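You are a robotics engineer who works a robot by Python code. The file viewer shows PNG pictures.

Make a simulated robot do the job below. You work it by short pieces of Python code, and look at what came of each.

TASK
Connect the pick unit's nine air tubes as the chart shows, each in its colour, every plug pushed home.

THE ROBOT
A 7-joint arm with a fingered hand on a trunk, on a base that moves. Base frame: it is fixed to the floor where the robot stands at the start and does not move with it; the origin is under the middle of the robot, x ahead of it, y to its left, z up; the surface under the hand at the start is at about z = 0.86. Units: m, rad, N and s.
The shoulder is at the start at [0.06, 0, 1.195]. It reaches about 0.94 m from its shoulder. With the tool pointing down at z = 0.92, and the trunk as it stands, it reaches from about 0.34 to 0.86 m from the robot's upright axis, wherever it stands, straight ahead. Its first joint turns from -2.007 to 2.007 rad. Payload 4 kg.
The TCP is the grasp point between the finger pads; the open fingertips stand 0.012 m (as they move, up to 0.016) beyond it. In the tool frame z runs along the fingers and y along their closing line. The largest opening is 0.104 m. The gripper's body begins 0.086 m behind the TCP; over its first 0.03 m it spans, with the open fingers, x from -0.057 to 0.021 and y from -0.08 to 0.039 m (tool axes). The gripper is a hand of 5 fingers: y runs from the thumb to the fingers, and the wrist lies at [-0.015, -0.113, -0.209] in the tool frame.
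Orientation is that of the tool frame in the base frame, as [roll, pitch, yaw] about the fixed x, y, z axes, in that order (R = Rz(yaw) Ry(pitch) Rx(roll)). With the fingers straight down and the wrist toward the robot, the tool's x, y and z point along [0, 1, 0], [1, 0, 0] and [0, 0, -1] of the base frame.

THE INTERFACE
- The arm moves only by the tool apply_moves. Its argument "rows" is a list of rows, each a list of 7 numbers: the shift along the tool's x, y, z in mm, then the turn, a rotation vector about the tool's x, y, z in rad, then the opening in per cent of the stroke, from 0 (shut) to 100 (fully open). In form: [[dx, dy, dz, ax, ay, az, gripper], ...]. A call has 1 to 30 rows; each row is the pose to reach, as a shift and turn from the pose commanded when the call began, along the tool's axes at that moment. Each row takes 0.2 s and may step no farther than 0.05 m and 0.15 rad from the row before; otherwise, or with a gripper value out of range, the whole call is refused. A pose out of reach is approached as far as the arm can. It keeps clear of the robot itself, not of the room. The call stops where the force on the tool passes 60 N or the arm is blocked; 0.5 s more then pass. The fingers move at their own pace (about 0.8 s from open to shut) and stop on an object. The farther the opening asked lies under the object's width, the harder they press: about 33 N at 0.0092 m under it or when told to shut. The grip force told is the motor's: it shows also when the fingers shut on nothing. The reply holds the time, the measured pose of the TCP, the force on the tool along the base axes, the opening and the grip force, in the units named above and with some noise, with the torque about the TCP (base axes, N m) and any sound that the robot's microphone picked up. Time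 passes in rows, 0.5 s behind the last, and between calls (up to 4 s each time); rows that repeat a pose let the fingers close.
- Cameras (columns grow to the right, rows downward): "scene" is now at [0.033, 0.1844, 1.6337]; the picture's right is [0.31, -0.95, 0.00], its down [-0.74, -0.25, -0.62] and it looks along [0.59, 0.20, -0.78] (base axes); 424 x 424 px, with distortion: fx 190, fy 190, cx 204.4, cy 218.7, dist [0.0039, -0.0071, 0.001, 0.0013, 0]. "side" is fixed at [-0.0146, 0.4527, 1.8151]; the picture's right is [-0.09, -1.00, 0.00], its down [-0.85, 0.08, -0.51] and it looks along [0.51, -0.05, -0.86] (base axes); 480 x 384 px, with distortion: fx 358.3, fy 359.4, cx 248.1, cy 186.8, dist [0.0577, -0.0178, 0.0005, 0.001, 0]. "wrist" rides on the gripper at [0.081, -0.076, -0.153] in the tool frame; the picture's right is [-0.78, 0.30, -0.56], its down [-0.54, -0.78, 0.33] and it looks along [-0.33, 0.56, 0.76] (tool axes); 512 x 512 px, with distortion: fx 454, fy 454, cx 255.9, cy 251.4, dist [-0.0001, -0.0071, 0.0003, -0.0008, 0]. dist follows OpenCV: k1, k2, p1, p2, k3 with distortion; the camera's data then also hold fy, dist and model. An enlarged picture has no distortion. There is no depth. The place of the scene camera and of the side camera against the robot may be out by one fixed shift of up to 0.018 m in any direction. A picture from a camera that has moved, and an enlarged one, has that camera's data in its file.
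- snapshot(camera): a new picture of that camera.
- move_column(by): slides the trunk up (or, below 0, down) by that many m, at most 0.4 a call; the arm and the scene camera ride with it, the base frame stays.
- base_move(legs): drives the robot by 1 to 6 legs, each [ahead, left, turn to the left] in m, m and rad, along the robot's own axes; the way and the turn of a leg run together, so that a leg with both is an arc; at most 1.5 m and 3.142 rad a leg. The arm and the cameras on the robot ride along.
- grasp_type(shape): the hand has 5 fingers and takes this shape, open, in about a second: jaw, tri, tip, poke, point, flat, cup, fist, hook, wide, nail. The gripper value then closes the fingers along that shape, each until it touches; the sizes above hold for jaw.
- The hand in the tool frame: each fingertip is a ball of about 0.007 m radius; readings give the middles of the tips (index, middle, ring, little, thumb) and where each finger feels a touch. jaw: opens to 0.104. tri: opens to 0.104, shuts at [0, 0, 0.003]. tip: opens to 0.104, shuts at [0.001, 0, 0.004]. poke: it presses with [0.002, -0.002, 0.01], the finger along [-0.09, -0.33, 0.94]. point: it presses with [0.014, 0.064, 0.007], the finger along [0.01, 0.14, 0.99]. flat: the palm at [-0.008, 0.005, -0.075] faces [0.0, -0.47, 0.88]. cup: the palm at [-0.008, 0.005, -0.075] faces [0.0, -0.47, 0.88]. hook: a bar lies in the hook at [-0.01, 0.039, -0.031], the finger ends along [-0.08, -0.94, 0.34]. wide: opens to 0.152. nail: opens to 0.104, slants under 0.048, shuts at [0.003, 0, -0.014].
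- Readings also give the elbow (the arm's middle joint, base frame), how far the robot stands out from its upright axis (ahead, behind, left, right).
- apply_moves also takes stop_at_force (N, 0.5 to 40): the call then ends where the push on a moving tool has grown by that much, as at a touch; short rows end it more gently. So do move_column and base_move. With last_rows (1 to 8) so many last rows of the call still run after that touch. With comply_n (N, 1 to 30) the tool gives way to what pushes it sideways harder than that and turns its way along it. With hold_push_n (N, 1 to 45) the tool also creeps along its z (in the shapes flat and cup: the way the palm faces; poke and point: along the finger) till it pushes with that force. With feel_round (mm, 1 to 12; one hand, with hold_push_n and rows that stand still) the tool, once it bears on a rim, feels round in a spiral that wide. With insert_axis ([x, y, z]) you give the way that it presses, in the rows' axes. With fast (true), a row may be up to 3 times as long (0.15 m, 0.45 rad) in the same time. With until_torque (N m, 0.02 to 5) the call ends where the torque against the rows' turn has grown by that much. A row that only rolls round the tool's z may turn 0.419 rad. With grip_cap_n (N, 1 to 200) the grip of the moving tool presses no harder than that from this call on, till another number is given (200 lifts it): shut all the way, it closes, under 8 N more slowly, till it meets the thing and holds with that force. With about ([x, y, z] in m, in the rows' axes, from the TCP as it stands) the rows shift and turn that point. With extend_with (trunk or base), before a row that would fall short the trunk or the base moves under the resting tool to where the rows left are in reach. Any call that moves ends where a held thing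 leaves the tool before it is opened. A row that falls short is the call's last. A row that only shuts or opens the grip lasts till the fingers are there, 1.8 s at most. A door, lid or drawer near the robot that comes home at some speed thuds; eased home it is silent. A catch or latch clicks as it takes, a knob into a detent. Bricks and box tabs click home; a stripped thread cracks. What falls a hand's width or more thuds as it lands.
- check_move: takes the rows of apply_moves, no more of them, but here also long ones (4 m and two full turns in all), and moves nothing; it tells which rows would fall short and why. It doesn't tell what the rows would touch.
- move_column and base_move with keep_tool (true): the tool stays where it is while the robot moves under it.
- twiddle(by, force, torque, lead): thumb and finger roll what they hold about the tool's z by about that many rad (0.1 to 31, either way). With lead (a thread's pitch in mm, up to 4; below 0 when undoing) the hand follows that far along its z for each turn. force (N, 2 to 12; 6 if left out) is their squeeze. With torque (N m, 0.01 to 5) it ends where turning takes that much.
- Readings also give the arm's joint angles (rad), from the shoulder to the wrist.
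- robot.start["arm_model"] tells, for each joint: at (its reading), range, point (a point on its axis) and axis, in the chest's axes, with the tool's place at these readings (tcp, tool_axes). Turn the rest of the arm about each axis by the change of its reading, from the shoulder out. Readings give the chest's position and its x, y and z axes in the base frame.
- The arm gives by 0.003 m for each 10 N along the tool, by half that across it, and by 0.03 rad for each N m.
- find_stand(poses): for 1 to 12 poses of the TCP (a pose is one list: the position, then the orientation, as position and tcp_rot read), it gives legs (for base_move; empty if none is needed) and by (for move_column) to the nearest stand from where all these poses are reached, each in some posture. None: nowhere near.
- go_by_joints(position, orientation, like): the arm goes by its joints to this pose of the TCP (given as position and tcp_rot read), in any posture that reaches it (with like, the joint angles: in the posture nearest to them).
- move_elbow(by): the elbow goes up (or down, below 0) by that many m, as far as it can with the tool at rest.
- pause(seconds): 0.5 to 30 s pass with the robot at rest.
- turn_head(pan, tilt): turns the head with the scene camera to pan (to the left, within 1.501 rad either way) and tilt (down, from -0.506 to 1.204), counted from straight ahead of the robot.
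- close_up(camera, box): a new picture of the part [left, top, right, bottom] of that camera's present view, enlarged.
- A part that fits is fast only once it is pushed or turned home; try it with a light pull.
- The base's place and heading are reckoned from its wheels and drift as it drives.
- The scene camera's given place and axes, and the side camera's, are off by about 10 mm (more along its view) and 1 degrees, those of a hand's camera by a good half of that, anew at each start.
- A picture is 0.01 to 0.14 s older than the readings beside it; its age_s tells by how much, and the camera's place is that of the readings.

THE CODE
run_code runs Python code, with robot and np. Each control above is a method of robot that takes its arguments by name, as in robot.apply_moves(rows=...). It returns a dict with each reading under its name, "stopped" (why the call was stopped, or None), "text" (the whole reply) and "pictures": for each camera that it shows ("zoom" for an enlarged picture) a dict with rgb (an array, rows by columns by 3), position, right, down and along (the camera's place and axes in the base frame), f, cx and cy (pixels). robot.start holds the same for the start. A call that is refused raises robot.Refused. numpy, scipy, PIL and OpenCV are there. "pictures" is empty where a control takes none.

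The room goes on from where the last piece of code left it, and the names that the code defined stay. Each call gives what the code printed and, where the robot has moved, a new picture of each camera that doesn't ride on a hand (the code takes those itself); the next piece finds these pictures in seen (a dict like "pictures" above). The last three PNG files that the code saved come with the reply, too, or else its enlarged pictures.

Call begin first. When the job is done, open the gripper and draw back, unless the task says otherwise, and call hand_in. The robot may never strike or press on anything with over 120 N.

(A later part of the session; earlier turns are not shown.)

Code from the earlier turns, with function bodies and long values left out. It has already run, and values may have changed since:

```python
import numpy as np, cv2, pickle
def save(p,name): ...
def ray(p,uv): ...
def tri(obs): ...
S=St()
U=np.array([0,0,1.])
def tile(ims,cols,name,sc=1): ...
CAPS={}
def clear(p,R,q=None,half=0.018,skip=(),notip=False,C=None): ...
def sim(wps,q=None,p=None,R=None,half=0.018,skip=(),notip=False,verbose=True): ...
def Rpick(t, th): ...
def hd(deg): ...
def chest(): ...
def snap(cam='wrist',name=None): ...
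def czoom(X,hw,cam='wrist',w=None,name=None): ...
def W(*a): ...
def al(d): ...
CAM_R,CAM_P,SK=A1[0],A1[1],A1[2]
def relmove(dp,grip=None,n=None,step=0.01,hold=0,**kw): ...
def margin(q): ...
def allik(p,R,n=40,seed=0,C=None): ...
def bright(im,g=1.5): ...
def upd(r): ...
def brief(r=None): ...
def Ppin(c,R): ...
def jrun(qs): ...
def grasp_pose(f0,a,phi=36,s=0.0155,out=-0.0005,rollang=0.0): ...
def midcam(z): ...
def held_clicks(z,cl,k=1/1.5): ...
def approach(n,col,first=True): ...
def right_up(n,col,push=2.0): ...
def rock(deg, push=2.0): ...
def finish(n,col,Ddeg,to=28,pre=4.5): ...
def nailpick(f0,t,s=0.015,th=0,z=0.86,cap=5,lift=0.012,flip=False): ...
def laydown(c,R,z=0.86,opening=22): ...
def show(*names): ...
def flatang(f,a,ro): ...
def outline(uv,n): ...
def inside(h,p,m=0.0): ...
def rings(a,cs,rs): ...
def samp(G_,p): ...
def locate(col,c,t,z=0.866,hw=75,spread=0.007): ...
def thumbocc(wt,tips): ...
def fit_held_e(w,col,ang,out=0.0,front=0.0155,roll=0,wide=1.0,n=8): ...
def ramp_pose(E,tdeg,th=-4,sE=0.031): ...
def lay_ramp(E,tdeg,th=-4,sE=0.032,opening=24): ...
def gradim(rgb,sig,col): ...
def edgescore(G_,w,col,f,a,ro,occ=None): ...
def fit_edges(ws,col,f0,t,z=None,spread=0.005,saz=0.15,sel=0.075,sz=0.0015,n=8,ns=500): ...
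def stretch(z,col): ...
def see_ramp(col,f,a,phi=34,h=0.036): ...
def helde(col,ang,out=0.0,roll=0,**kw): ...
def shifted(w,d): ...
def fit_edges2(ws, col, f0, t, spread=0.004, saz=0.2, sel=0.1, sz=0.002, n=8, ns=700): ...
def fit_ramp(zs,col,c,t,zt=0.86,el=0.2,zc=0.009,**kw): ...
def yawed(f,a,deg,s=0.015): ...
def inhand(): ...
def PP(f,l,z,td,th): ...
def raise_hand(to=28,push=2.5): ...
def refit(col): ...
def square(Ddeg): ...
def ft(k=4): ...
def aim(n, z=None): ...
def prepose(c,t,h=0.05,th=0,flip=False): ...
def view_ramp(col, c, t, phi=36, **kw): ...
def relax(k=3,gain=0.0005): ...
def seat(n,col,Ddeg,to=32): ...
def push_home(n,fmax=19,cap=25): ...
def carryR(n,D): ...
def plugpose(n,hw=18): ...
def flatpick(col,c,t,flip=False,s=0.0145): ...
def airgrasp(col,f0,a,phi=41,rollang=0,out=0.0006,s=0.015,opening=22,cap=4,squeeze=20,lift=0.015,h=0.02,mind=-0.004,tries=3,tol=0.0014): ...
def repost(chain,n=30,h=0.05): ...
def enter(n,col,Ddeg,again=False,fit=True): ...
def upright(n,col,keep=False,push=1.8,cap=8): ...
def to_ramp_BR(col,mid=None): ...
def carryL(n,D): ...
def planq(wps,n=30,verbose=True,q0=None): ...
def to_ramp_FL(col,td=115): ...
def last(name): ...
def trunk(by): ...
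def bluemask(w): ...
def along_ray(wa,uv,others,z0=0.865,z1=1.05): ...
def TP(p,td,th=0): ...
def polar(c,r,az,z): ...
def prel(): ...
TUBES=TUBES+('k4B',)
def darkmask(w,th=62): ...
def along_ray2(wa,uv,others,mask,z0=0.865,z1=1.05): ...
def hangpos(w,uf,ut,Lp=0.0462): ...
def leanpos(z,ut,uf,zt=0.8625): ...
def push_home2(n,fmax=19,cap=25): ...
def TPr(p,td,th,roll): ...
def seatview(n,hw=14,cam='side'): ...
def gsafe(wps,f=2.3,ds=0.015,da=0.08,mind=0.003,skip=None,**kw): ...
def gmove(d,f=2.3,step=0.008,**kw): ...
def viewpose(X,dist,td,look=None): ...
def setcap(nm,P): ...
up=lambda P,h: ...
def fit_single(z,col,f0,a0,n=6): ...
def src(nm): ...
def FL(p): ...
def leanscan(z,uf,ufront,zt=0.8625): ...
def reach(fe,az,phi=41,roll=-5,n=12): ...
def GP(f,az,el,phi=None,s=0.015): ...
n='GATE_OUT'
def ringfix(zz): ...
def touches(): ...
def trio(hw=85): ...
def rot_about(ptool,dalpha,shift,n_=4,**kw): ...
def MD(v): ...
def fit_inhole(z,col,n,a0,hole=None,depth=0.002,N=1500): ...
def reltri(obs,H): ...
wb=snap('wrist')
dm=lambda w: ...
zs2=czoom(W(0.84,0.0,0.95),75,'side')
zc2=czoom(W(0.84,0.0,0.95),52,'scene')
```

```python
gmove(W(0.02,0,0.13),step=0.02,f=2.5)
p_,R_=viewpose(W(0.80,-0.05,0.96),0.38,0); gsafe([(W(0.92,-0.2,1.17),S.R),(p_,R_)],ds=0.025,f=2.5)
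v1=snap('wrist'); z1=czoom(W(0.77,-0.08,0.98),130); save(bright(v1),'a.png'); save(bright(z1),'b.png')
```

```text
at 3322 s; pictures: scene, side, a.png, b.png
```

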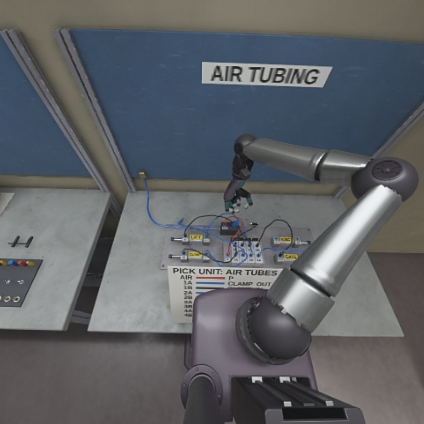

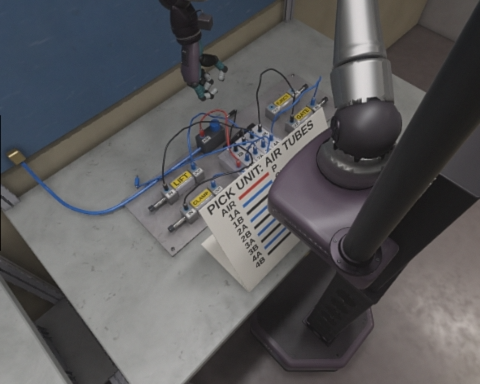

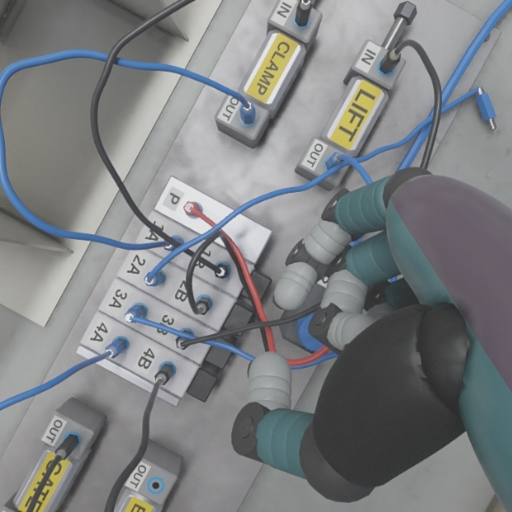

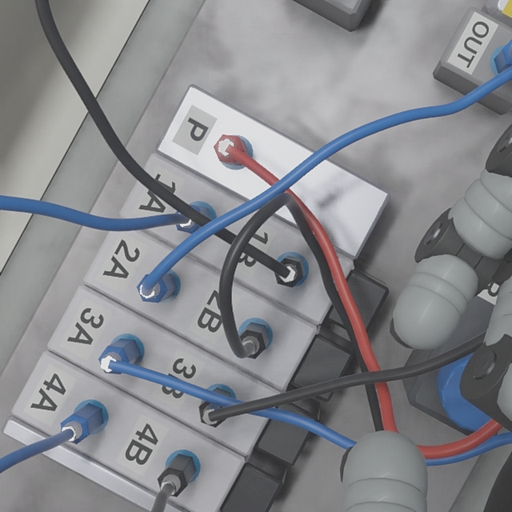

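```python
def flatreach(f_,l_,td_,th_=3,n_=6):
    R_=Rpick(hd(td_),al(th_)); p_=Ppin(W(f_,l_,0.868),R_); qs=allik(p_,R_,n=n_)
    best=None
    for q_ in qs:
        c_=[d for d,a,b in clear(p_,R_,q_,0.018,TUBES+('table','plate'),False)[:1]][0]
        v=(min(margin(q_),0.6)+min(c_,0.03)*10,margin(q_),c_)
        if best is None or v>best: best=v
    return '   .    ' if best is None else '%.1f/%3.0f '%(best[1],best[2]*1000)
print(' '*14+''.join('%7d '%t for t in range(-180,180,30)))
for f_,l_ in [(0.935,-0.213),(0.935,-0.31),(0.935,-0.38),(0.98,-0.25),(0.98,-0.32),(1.03,-0.2),(1.03,-0.27),(1.03,-0.33)]:
    print('%.3f %.3f  '%(f_,l_)+''.join(flatreach(f_,l_,t) for t in range(-180,180,30)))
```

```text
-180    -150    -120     -90     -60     -30       0      30      60      90     120     150 
0.935 -0.213  0.9/ 31 1.2/ 38 1.1/ 33 1.1/ 36 1.2/ 32 1.1/ 46 0.6/ 49 0.5/ 36 0.4/ 24 0.3/ 20 0.4/ 32 0.7/ 47 
0.935 -0.310  1.0/ 43 1.2/ 54 1.2/ 48 1.2/ 39 1.0/ 47 0.9/ 32 0.6/ 34    .       .       .    0.5/ 33 0.8/ 39 
0.935 -0.380  1.0/ 44 1.3/ 51 1.3/ 52 1.0/ 40 1.0/ 44 0.6/ 39    .       .       .       .    0.2/ 15 0.8/ 40 
0.980 -0.250  0.9/ 52 1.3/ 56 1.2/ 58 1.3/ 54 1.1/ 52 0.9/ 36 0.5/ 30    .       .       .       .    0.7/ 38 
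0.980 -0.320  1.0/ 50 1.2/ 53 1.3/ 59 1.2/ 56 1.0/ 48 0.7/ 39    .       .       .       .       .    0.6/ 37 
1.030 -0.200  0.7/ 17 1.1/ 51 1.2/ 56 1.2/ 50 1.1/ 51 0.7/ 31    .       .       .       .       .       .    
1.030 -0.270  0.7/ 17 1.0/ 48 1.2/ 51 1.1/ 54 0.9/ 50 0.5/ 32    .       .       .       .       .       .    
1.030 -0.330  0.6/ 17 0.9/ 50 1.1/ 52 1.0/ 39 0.7/ 44    .       .       .       .       .       .       .
at 3322 s; pictures: none, as the robot has not moved
```

```python
p_,R_=viewpose(W(0.90,-0.19,0.88),0.36,0); p2,R2=viewpose(W(0.90,-0.19,0.88),0.27,40)
print(p_,p2,sim([(W(0.95,-0.18,1.15),R_),(p_+W(0.03,0,0),R_)],verbose=False))
gsafe([(W(0.95,-0.18,1.15),R_),(p_+W(0.03,0,0),R_)],ds=0.025); v1=snap('wrist')
p2=p2+W(0.03,-0.01,0.01); print(sim([(p2,R2)],verbose=False))
gsafe([(p2,R2)],ds=0.02); v2=snap('wrist'); tile([bright(v1),bright(v2)],2,'a.png')
```

```text
[ 0.9175 -0.2217  1.0544] [ 0.9338 -0.203   0.9644] ([(0.0572, 'carriage', 'upper'), (0.0681, 'wall', 'flange'), (0.0856, 'k3B', 'idx'), (0.1067, 'blue2', 'idx')], np.float64(8.263260524316113e-06), array([ 0.5767,  1.4093,  1.0456,  0.9032, -0.9871,  1.5935, -1.2603]))
([(0.0508, 'carriage', 'upper'), (0.0664, 'knob', 'idx'), (0.0671, 'airblk', 'idx'), (0.0676, 'blue2', 'palm')], np.float64(1.347753405698799e-06), array([ 0.5132,  1.4854,  0.9679,  1.0254, -1.2077,  1.4483, -1.7515]))
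at 3338 s; pictures: scene, side, a.png
```

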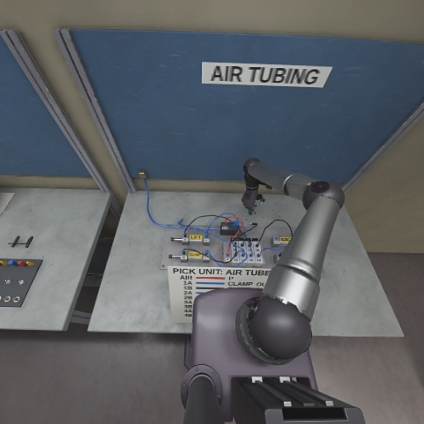

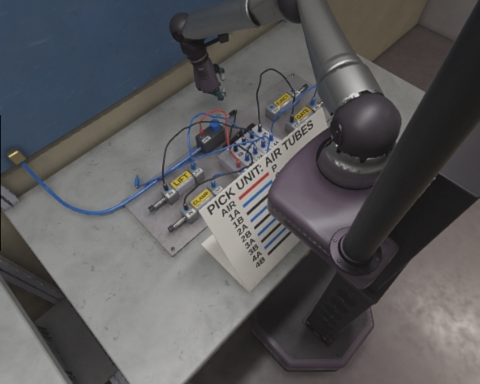

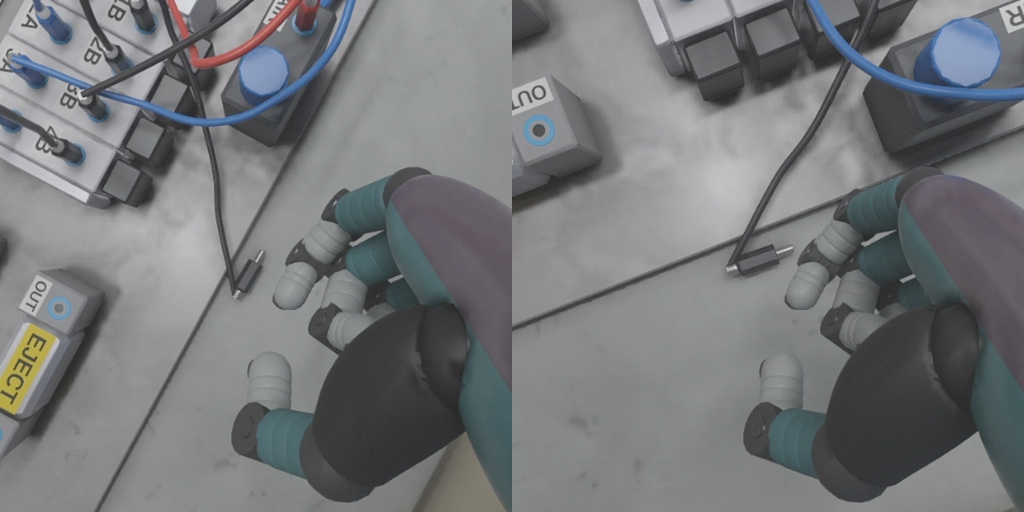

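```python
for uv in [(236,290),(227,255),(218,220),(216,190),(212,160),(205,130),(198,100)]:
    print(uv,[r for r in along_ray2(v1,uv,[v2],darkmask,0.86,0.96)])
print(tri([(v1,(237,298)),(v2,(215,270))]),tri([(v1,(262,250)),(v2,(281,248))]))
```

```text
(236, 290) [([0.9305, -0.2221, 0.9097], 0.0995)]
(227, 255) [([0.9126, -0.2027, 0.9097], 0.0995)]
(218, 220) [([0.8902, -0.1824, 0.8617], 0.0035), ([0.8955, -0.1835, 0.918], 0.083)]
(216, 190) [([0.883, -0.1648, 0.9097], 0.0995)]
(212, 160) [([0.8701, -0.1469, 0.9097], 0.0995)]
(205, 130) [([0.8553, -0.1301, 0.9097], 0.0995)]
(198, 100) [([0.8415, -0.1143, 0.9137], 0.0915)]
(array([ 0.9348, -0.234 ,  0.8459]), [np.float64(0.8106774039971354), np.float64(1.0165512845770173)]) (array([ 0.9351, -0.1872,  0.874 ]), [np.float64(1.0831660736565984), np.float64(1.3840137282727478)])
at 3338 s; pictures: none, as the robot has not moved
```

```python
zs2=czoom(W(0.88,-0.17,0.89),25,'side'); zc2=czoom(W(0.88,-0.17,0.89),20,'scene'); tile([bright(zs2),bright(zc2)],2,'a.png')
for uv in [(236,290),(227,255),(218,220),(216,190),(212,160),(205,130),(198,100)]:
    print(uv,[r for r in along_ray2(v1,uv,[zc2],darkmask,0.86,0.96)],'|',[r for r in along_ray2(v1,uv,[zs2],darkmask,0.86,0.96)])
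```

```text
(236, 290) [([0.9312, -0.2265, 0.8645], 0.009)] | [([0.9312, -0.2264, 0.865], 0.01), ([0.9311, -0.2256, 0.8732], 0.0005)]
(227, 255) [([0.911, -0.2043, 0.8677], 0.0155), ([0.9122, -0.2031, 0.8995], 0.024)] | [([0.9116, -0.2037, 0.8832], 0.0465)]
(218, 220) [([0.8914, -0.1826, 0.8742], 0.0175), ([0.8962, -0.1837, 0.9262], 0.0205)] | [([0.8918, -0.1827, 0.879], 0.013), ([0.8956, -0.1836, 0.919], 0.021)]
(216, 190) [([0.8792, -0.1625, 0.8795], 0.016), ([0.8867, -0.167, 0.938], 0.001), ([0.8876, -0.1676, 0.9455], 0.001)] | [([0.8793, -0.1625, 0.8805], 0.014), ([0.886, -0.1666, 0.9327], 0.021)]
(212, 160) [([0.8657, -0.1435, 0.8831], 0.025)] | [([0.8657, -0.1435, 0.8835], 0.028), ([0.869, -0.1461, 0.9032], 0.0065), ([0.8765, -0.152, 0.948], 0.017)]
(205, 130) [([0.8458, -0.122, 0.8647], 0.0095), ([0.8512, -0.1266, 0.8904], 0.0185), ([0.8544, -0.1294, 0.9057], 0.0065)] | [([0.8462, -0.1223, 0.8667], 0.0135), ([0.852, -0.1273, 0.894], 0.024), ([0.8584, -0.1328, 0.9242], 0.0055), ([0.8656, -0.1389, 0.9582], 0.0025)]
(198, 100) [([0.8277, -0.1018, 0.86], 0.0), ([0.8307, -0.1045, 0.8715], 0.009), ([0.8361, -0.1094, 0.8927], 0.0275), ([0.8463, -0.1186, 0.9325], 0.006)] | [([0.8369, -0.1102, 0.896], 0.028), ([0.8489, -0.121, 0.9427], 0.0055)]
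at 3338 s; pictures: a.png
```

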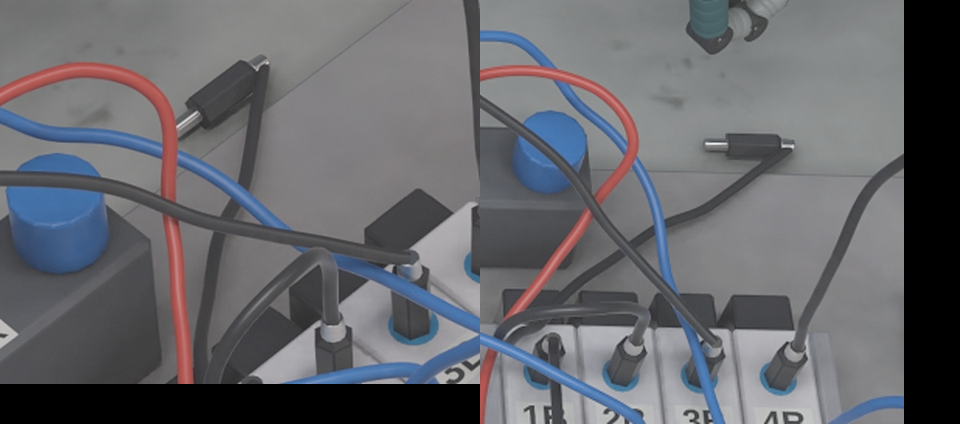

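```python
src('clear'); src('handpts')
setcap('blue2',[(0.826,0.052,0.95),(0.89,0.02,1.0),(0.91,-0.07,0.99),(0.87,-0.125,0.975),(0.82,-0.14,0.965),(0.732,-0.155,0.955)])
G0=W(0.885,-0.1725,0.881)
for td_ in (95,110,128):
    for th_ in (10,20,30):
        p_,R_=TP(G0,td_,th_); qs=allik(p_,R_,n=8)
        if not qs: print(td_,th_,None); continue
        q_=max(qs,key=margin); print(td_,th_,np.round(q_,2),round(margin(q_),2),[(round(d,4),a,b) for d,a,b in clear(p_,R_,q_,0.018,('plate','k2B','table'),False)[:4]])
```

```text
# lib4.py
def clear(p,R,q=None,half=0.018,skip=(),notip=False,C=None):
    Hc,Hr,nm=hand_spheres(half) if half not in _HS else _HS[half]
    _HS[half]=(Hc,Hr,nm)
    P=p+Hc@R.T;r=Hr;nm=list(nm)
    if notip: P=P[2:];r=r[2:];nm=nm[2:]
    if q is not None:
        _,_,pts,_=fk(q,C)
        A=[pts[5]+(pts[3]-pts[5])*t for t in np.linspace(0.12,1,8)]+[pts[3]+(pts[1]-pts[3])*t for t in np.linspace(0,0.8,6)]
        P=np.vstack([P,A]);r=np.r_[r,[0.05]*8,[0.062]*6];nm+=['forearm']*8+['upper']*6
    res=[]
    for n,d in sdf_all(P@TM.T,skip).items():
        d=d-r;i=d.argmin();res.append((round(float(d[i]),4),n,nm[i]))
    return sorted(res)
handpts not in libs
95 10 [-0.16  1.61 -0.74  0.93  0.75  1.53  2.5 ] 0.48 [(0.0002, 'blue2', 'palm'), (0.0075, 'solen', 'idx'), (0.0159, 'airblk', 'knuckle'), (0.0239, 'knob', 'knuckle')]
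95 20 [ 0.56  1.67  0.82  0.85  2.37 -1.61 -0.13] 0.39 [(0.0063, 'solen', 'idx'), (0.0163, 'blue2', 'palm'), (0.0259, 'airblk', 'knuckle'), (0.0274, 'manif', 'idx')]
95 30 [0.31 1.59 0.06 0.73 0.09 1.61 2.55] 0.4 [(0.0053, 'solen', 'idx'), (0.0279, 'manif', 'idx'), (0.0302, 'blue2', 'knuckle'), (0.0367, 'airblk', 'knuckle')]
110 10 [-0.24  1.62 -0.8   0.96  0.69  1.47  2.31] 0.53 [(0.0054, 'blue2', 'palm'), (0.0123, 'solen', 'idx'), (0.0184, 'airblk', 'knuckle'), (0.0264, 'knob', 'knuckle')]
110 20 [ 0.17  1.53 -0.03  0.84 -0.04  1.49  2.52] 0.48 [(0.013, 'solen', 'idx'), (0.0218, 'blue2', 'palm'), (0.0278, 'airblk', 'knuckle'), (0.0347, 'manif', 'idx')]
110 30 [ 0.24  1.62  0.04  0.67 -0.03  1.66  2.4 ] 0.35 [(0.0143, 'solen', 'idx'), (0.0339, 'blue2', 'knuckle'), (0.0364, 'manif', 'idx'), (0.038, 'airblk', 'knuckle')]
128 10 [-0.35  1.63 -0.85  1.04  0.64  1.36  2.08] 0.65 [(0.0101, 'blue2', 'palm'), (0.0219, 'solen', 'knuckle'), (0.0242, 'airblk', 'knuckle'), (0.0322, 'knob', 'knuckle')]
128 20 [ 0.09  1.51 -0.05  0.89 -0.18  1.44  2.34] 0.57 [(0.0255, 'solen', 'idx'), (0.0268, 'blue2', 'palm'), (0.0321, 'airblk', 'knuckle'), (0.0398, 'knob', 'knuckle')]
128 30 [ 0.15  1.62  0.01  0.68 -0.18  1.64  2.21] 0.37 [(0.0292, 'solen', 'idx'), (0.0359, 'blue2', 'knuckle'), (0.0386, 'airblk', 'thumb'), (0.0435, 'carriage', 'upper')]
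at 3338 s; pictures: none, as the robot has not moved
```

```python
src('repost'); src('transit'); src('jrun')
chain=[TP(G0+W(0.04,-0.03,0.14),128,20),TP(G0+0.04*U,128,20),TP(G0,128,20),TP(G0+0.06*U,128,20),TP((0.955,-0.215,0.93),140,10),TP((0.95,-0.21,0.875),140,10)]
print(planq(chain))
```

```text
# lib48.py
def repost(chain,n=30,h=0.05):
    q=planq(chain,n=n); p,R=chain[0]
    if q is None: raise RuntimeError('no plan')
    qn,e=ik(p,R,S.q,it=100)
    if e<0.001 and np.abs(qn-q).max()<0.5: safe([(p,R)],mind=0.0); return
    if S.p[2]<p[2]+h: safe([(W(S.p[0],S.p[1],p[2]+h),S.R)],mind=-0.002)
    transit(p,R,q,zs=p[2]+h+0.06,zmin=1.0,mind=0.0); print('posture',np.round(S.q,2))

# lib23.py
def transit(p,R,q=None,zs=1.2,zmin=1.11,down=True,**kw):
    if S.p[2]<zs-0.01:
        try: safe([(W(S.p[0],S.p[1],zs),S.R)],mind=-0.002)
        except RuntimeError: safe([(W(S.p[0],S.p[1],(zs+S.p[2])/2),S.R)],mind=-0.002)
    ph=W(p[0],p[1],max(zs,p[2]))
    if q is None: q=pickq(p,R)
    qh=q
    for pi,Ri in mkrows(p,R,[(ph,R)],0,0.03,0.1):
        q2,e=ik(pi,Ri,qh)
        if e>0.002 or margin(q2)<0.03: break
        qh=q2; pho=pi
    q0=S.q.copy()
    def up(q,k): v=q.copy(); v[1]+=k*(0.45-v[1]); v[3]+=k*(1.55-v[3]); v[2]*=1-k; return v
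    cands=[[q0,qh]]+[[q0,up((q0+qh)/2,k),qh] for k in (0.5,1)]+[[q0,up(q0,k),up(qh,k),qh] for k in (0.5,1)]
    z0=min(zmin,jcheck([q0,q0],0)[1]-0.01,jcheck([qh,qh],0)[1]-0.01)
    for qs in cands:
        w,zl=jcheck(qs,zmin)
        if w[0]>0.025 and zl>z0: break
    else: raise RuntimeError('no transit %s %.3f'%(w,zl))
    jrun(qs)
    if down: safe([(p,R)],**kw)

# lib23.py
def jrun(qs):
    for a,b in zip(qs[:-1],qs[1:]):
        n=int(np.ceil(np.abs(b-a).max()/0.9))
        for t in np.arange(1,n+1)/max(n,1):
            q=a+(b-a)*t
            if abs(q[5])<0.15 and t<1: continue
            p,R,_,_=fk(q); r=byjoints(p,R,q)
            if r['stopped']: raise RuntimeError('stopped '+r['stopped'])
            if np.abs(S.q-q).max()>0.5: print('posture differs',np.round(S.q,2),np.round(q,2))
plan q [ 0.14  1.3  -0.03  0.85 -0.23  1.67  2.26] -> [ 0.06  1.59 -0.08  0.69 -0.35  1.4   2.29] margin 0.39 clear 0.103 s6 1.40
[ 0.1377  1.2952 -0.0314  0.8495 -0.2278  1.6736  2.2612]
at 3338 s; pictures: none, as the robot has not moved
```

```python
gmove(W(0,0,0.12),step=0.02); upd(robot.grasp_type(shape='jaw')); relmove(0*U,grip=20,n=1,hold=2)
repost(chain,h=0.14); print(S.p,S.q)
w=snap('wrist'); save(bright(w),'a.png')
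```

```text
plan q [ 0.14  1.3  -0.03  0.85 -0.23  1.67  2.26] -> [ 0.06  1.59 -0.08  0.69 -0.35  1.4   2.29] margin 0.39 clear 0.103 s6 1.40
posture [ 0.13  1.29 -0.05  0.87 -0.22  1.66  2.25]
[ 0.9222 -0.2026  1.0208] [ 0.134  1.286 -0.049  0.873 -0.218  1.658  2.248]
at 3358 s; pictures: scene, side, a.png
```

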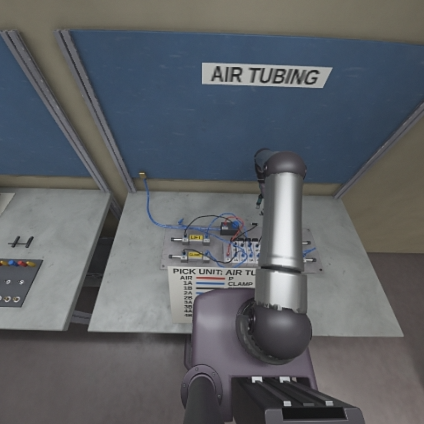

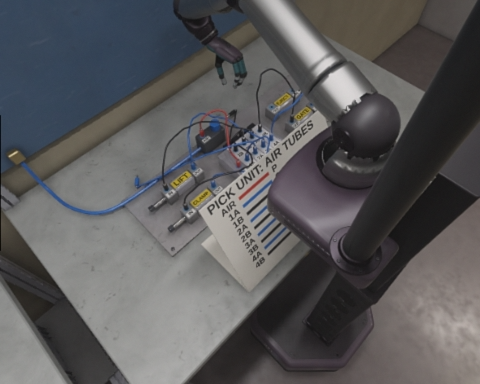

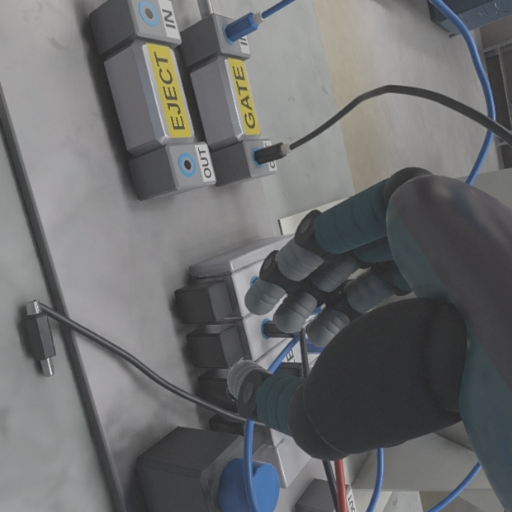

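```python
wA=w
for uv in [(90,334),(120,352),(150,374),(185,395)]:
    print(uv,along_ray2(wA,uv,[v1,v2],darkmask,0.862,0.92))
gsafe([TP(G0+W(0.02,-0.02,0.06),128,20),TP(G0+0.028*U,128,20)],ds=0.015); wB=snap('wrist'); save(bright(wB),'a.png')
```

```text
(90, 334) [([0.9133, -0.2049, 0.8827], 0.0245), ([0.9293, -0.2108, 0.909], 0.005), ([0.9358, -0.2132, 0.9197], 0.0005)]
(120, 352) [([0.8911, -0.1834, 0.8742], 0.004), ([0.8969, -0.186, 0.8827], 0.0085), ([0.9194, -0.1961, 0.9162], 0.0025)]
(150, 374) [([0.8814, -0.1635, 0.8855], 0.012)]
(185, 395) [([0.8637, -0.1395, 0.893], 0.016)]
at 3363 s; pictures: scene, side, a.png
```

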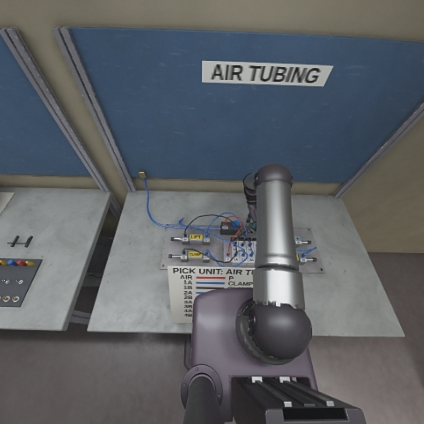

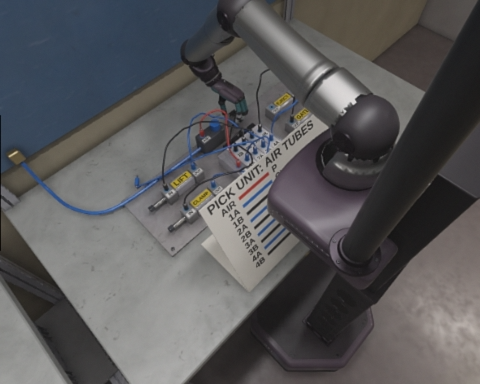

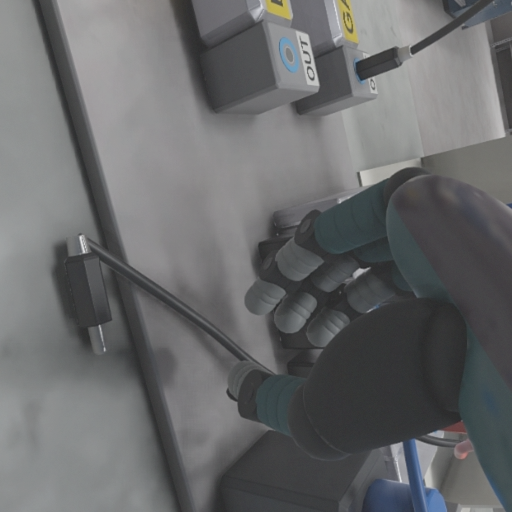

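```python
for uv in [(160,294),(200,322),(230,346)]:
    print(uv,along_ray2(wB,uv,[v1,v2],darkmask,0.862,0.92))
gsafe([TP(W(0.8855,-0.1735,0.8835),128,20)],ds=0.004,f=2.0,mind=-0.003); brief()
relmove(0*U,grip=0,n=1,hold=5,grip_cap_n=8); brief(); print(touches())
w=snap('wrist'); save(bright(w),'a.png')
```

```text
(160, 294) [([0.9077, -0.201, 0.8737], 0.0095), ([0.9182, -0.2035, 0.8862], 0.0025), ([0.9295, -0.2062, 0.8997], 0.0025), ([0.9379, -0.2082, 0.9097], 0.0035)]
(200, 322) [([0.8928, -0.1829, 0.877], 0.008), ([0.919, -0.1919, 0.9042], 0.0005)]
(230, 346) [([0.8835, -0.1676, 0.8822], 0.0065), ([0.9191, -0.1828, 0.9157], 0.0005)]
STOPPED stopped in row 7: touch
t 3365.6 p [ 0.8855 -0.173   0.8839] F [-0.4  0.1  0.9] w 0.0212 gf 0.1 tips [5.9, 17.7, 3.8, 0.3, -18.0, 3.0] 
Traceback (most recent call last):
  File "code489", line 3, in <module>
    gsafe([TP(W(0.8855,-0.1735,0.8835),128,20)],ds=0.004,f=2.0,mind=-0.003); brief()
    ~~~~~^^^^^^^^^^^^^^^^^^^^^^^^^^^^^^^^^^^^^^^^^^^^^^^^^^^^^^^^^^^^^^^^^^
  File "code376", line 3, in gsafe
    if r['stopped']: brief(); raise RuntimeError('guard stop')
                              ^^^^^^^^^^^^^^^^^^^^^^^^^^^^^^^^
RuntimeError: guard stop
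at 3366 s; pictures: scene, side
```

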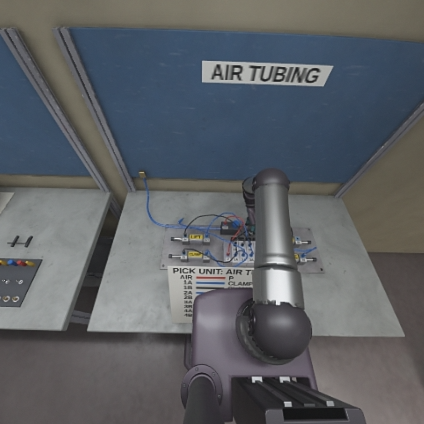

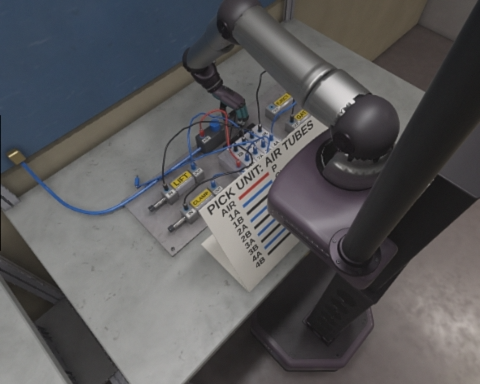

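```python
relmove(0.001*U,n=1); print(touches())
relmove(0*U,grip=0,n=1,hold=5,grip_cap_n=8); brief(); print(touches())
w=snap('wrist'); z=czoom(S.p,80); tile([bright(w),bright(z)],2,'a.png')
```

```text
['mean force: [0.23, -0.05, 0.12]', 'gripper_width: 0.0212']
t 3368.7 p [ 0.885  -0.1724  0.8857] F [-0.  -0.1 -0.2] w 0.0 gf 7.9 tips [5.9, 7.1, 5.5, 0.6, -9.0, 3.7] 
['mean force: [0.22, 0.06, -0.34]', 'gripper_width: 0.0']
at 3369 s; pictures: scene, side, a.png
```

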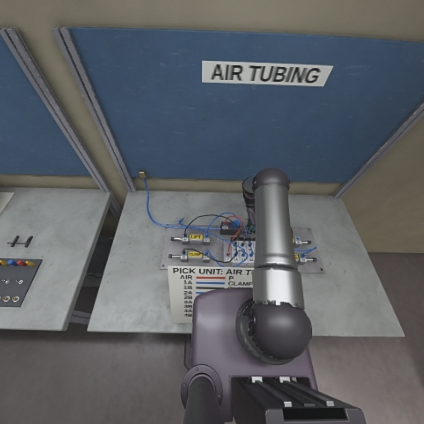

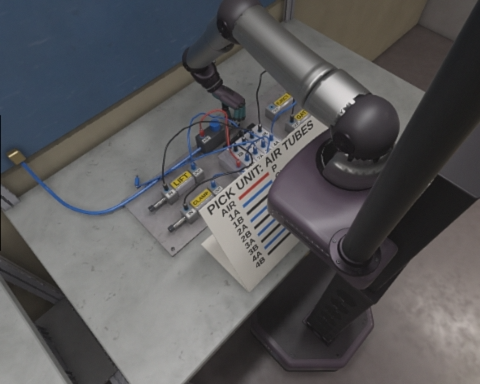

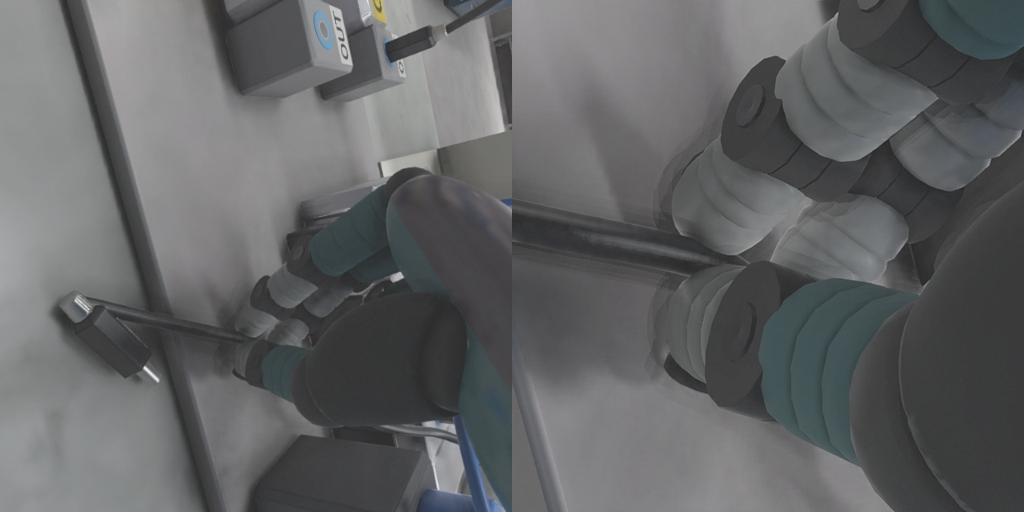

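```python
gmove(W(0.006,-0.006,0.03),step=0.006); brief(); w=snap('wrist'); z=czoom(S.p,80); tile([bright(w),bright(z)],2,'a.png')
```

```text
t 3371.2 p [ 0.8915 -0.1781  0.9138] F [-0.4 -0.5 -1.4] w 0.0 gf 8.0 tips [5.9, 7.1, 5.5, 1.1, -8.7, 4.0]
at 3371 s; pictures: scene, side, a.png
```

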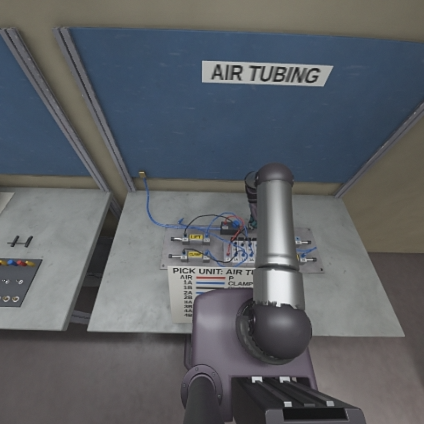

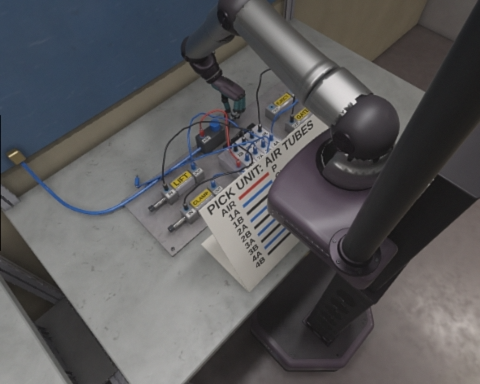

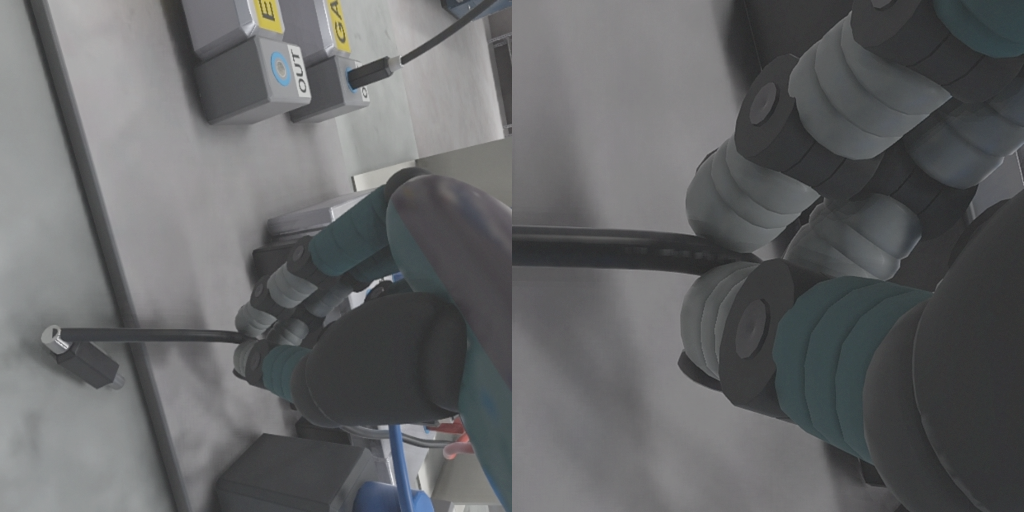

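```python
def mani(hw=28):
    return bright(czoom(W(0.80,-0.11,0.94),hw,'side'))
a0_=mani()
gmove(W(0.02,-0.018,0.02),step=0.005,f=2.5); brief(); a1_=mani()
gmove(W(0.02,-0.015,0.015),step=0.005,f=2.5); brief(); a2_=mani()
tile([a0_,a1_,a2_],3,'a.png')
```

```text
t 3373.2 p [ 0.9115 -0.1969  0.9362] F [ 0.1 -0.3 -0.5] w 0.0 gf 8.2 tips [5.9, 7.1, 5.5, 1.1, -8.7, 4.0] 
t 3375.5 p [ 0.932  -0.2104  0.9496] F [0.2 0.1 0.5] w 0.0 gf 8.2 tips [5.9, 7.1, 5.5, 1.1, -8.7, 4.0]
at 3376 s; pictures: scene, side, a.png
```

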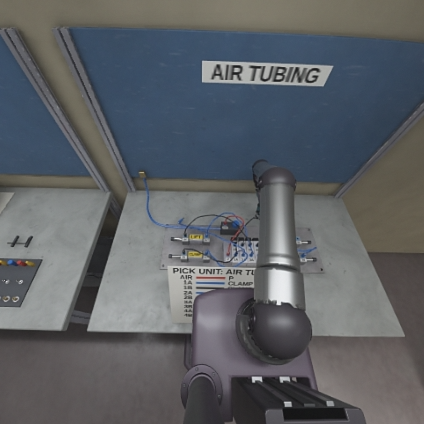

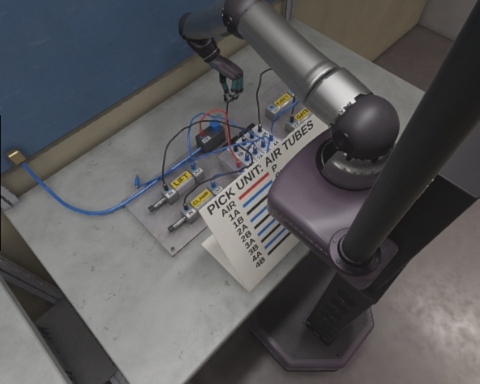

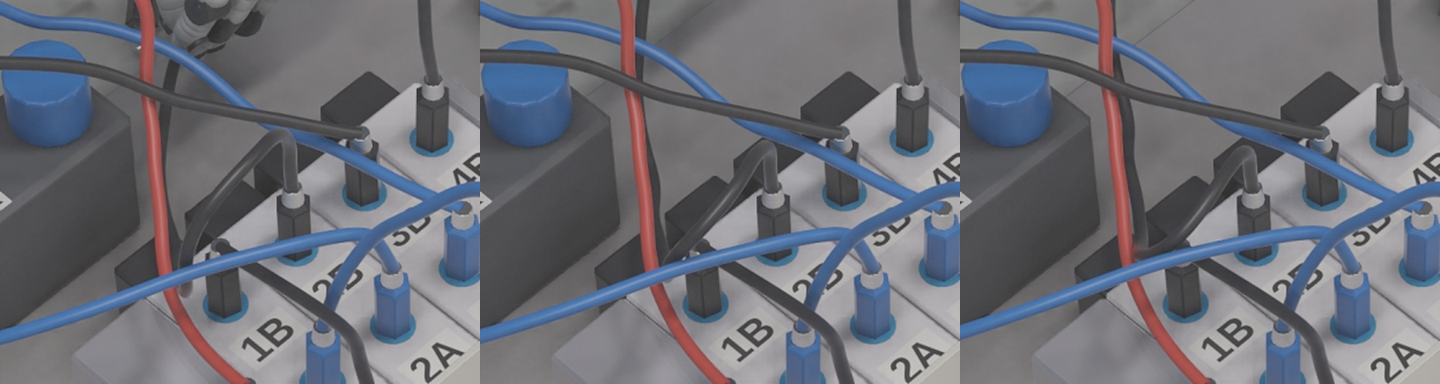

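```python
gsafe([TP((0.94,-0.24,0.96),128,14)],ds=0.005,f=2.5); brief(); a1_=mani()
gsafe([TP((0.945,-0.27,0.965),128,10)],ds=0.005,f=2.5); brief(); a2_=mani(); w=snap('wrist')
tile([a1_,a2_,bright(w)],3,'a.png')
```

```text
t 3377.7 p [ 0.9395 -0.2397  0.9616] F [ 0.2 -0.1 -0.2] w 0.0 gf 7.7 tips [5.9, 7.1, 5.5, 1.1, -8.7, 4.0] 
t 3379.9 p [ 0.9447 -0.271   0.963 ] F [-0.5 -0.3  0.2] w 0.0 gf 8.0 tips [5.9, 7.1, 5.5, 1.1, -8.7, 4.0]
at 3380 s; pictures: scene, side, a.png
```

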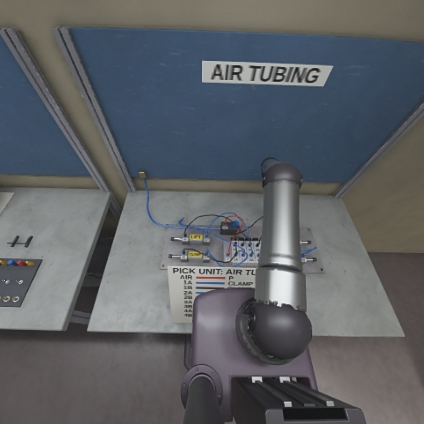

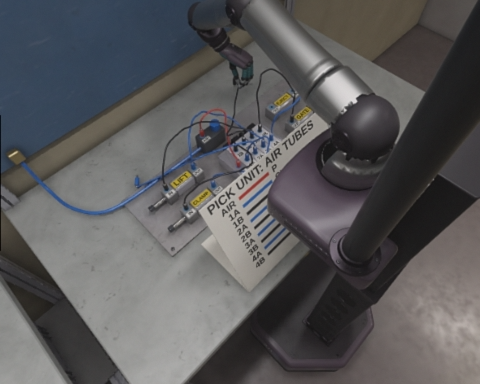

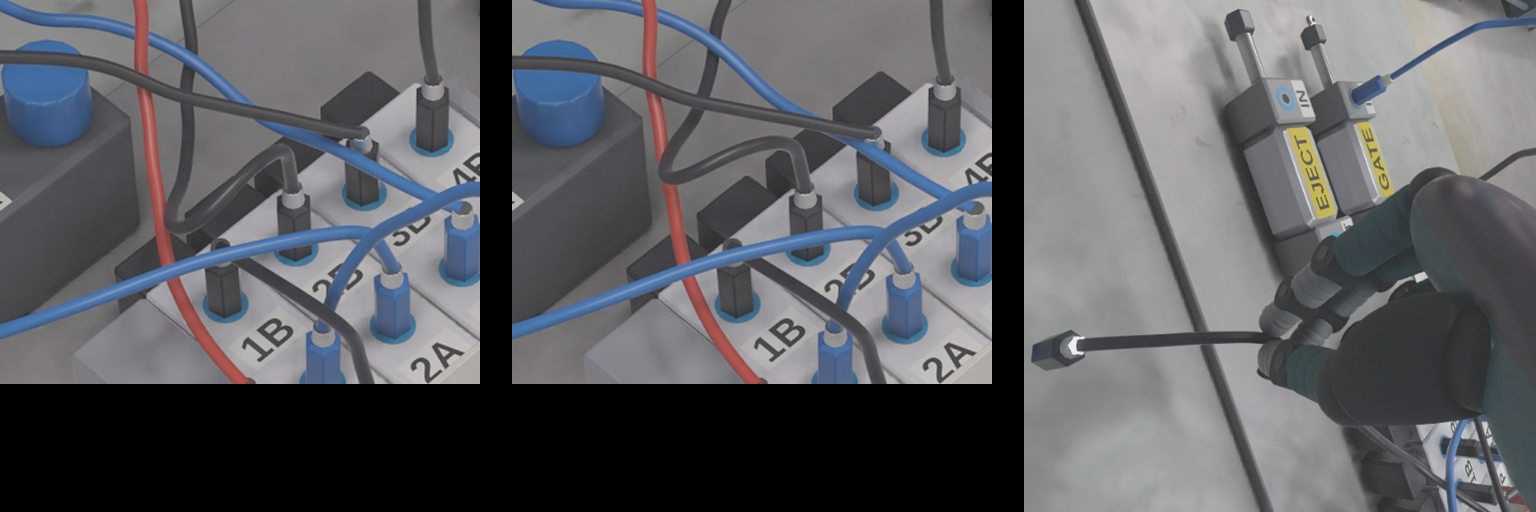

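```python
gsafe([TP((0.955,-0.235,0.955),165,10)],ds=0.008,f=2.5); brief(); w=snap('wrist'); save(bright(w),'a.png'); print(S.q)
print([(round(d,4),a,b) for d,a,b in clear(S.p,S.R,S.q,0.012,TUBES,False)[:3]])
```

```text
t 3382.6 p [ 0.9558 -0.2345  0.9561] F [-0.   0.6  0.1] w 0.0 gf 8.4 tips [5.9, 7.1, 5.5, 1.1, -8.7, 4.0] 
[ 0.012  1.271 -0.14   1.1   -0.52   1.124  2.016]
[(0.0516, 'wall', 'cam'), (0.0604, 'carriage', 'upper'), (0.1, 'plate', 'tip')]
at 3383 s; pictures: scene, side, a.png
```

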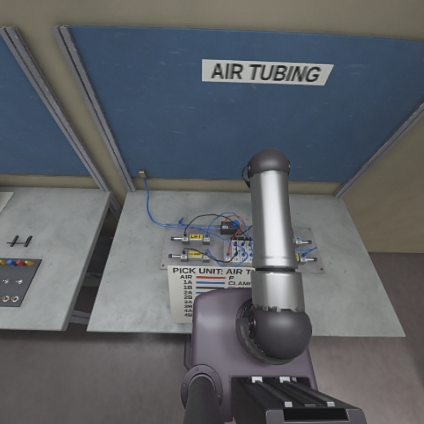

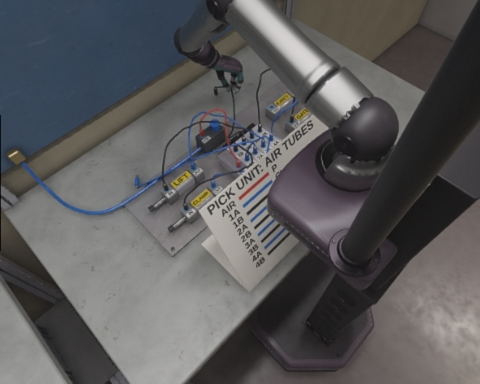

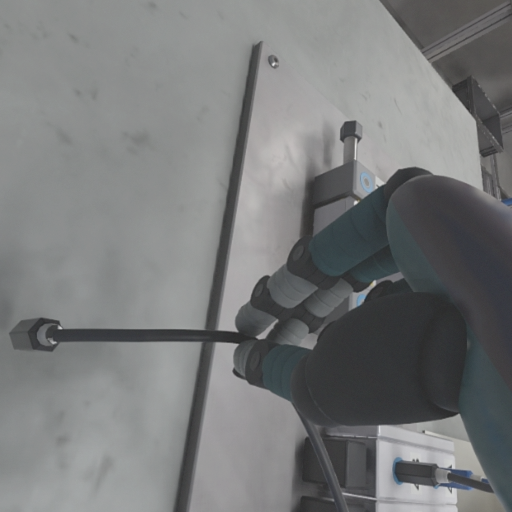

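```python
def ray_at(w,uv,P,dist,far=False):
    o,d=ray(w,uv); b=d@(o-P); c=(o-P)@(o-P)-dist**2; disc=b*b-c
    if disc<0: return o-b*d
    return o+d*(-b+(1 if far else -1)*np.sqrt(disc))
Pj=S.p+S.R@np.array([0.003,0,0.004])
print(ray_at(w,(57,335),Pj,0.068),ray_at(w,(57,335),Pj,0.068,True))
zs2=czoom(W(1.02,-0.24,0.93),25,'side'); save(bright(zs2),'a.png')
print(along_ray2(w,(57,335),[zs2],darkmask,0.88,1.0))
```

```text
[ 1.0261 -0.2207  0.926 ] [ 1.0261 -0.2207  0.926 ]
[([1.0214, -0.2233, 0.9122], 0.014), ([1.0442, -0.2105, 0.9797], 0.0045)]
at 3383 s; pictures: a.png
```

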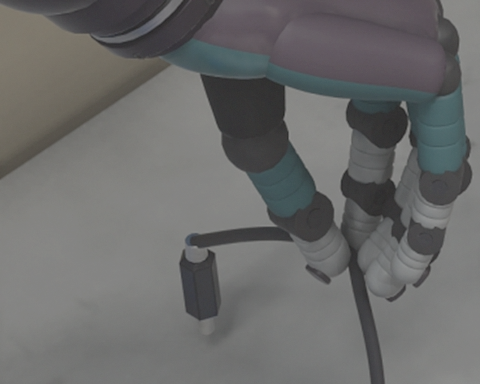

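```python
def quarter(dirv,r=0.046,a1=88,n_=8,f=2.5,dz_extra=0.0):
    p0=S.p.copy(); wps=[(p0+dirv*r*np.sin(al(t))-U*(r*(1-np.cos(al(t)))+dz_extra*t/a1),S.R) for t in np.linspace(0,a1,n_+1)[1:]]
    return gsafe(wps,ds=0.01,f=f,mind=0.0)
gmove(W(0.024,-0.055,0.004),step=0.008,f=2.5); gmove(-0.012*U,step=0.003); zs1=czoom(W(1.03,-0.26,0.89),25,'side')
quarter(hd(125),a1=85); brief(); w=snap('wrist'); zs2=czoom(W(1.03,-0.26,0.89),25,'side'); tile([bright(w),bright(zs1),bright(zs2)],3,'a.png')
```

```text
t 3390.9 p [ 0.9538 -0.251   0.9068] F [0.3 0.5 0.1] w 0.0 gf 7.6 tips [5.9, 7.1, 5.5, 1.1, -8.7, 4.0]
at 3391 s; pictures: scene, side, a.png
```

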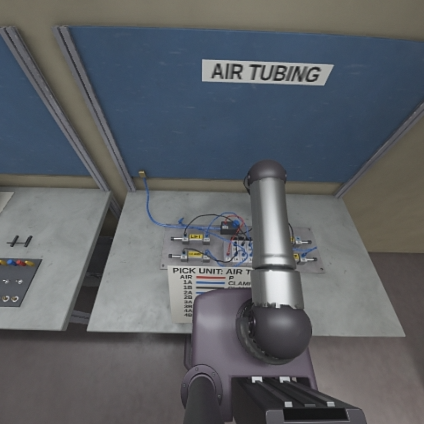

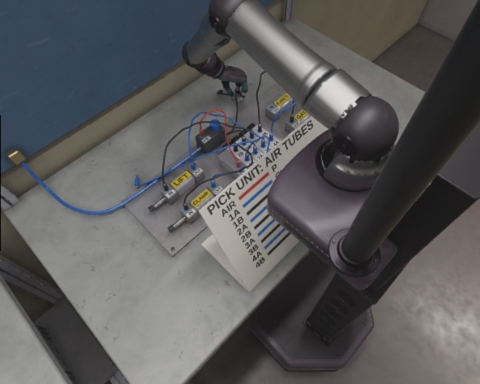

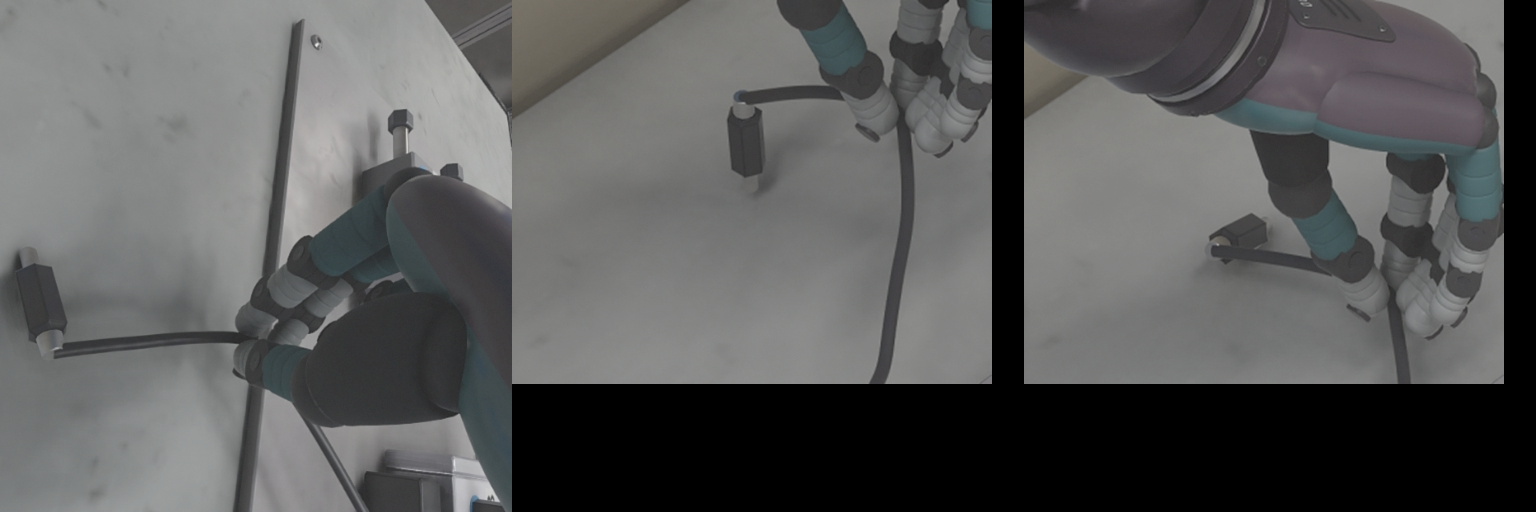

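```python
gmove(W(0.005,0.04,-0.015),step=0.008,f=2.5); gmove(0*U,grip=12,n=1,hold=1); gmove(0*U,grip=28,n=1,hold=2)
gmove(W(0,0,0.05),step=0.008,f=2.0); w=snap('wrist'); gmove(W(0,0,0.08),step=0.02,f=2.3); w2=snap('wrist')
zs2=czoom(W(0.93,-0.2,0.89),45,'side'); tile([bright(w),bright(w2),bright(zs2)],3,'a.png')
```

```text
at 3402 s; pictures: scene, side, a.png
```

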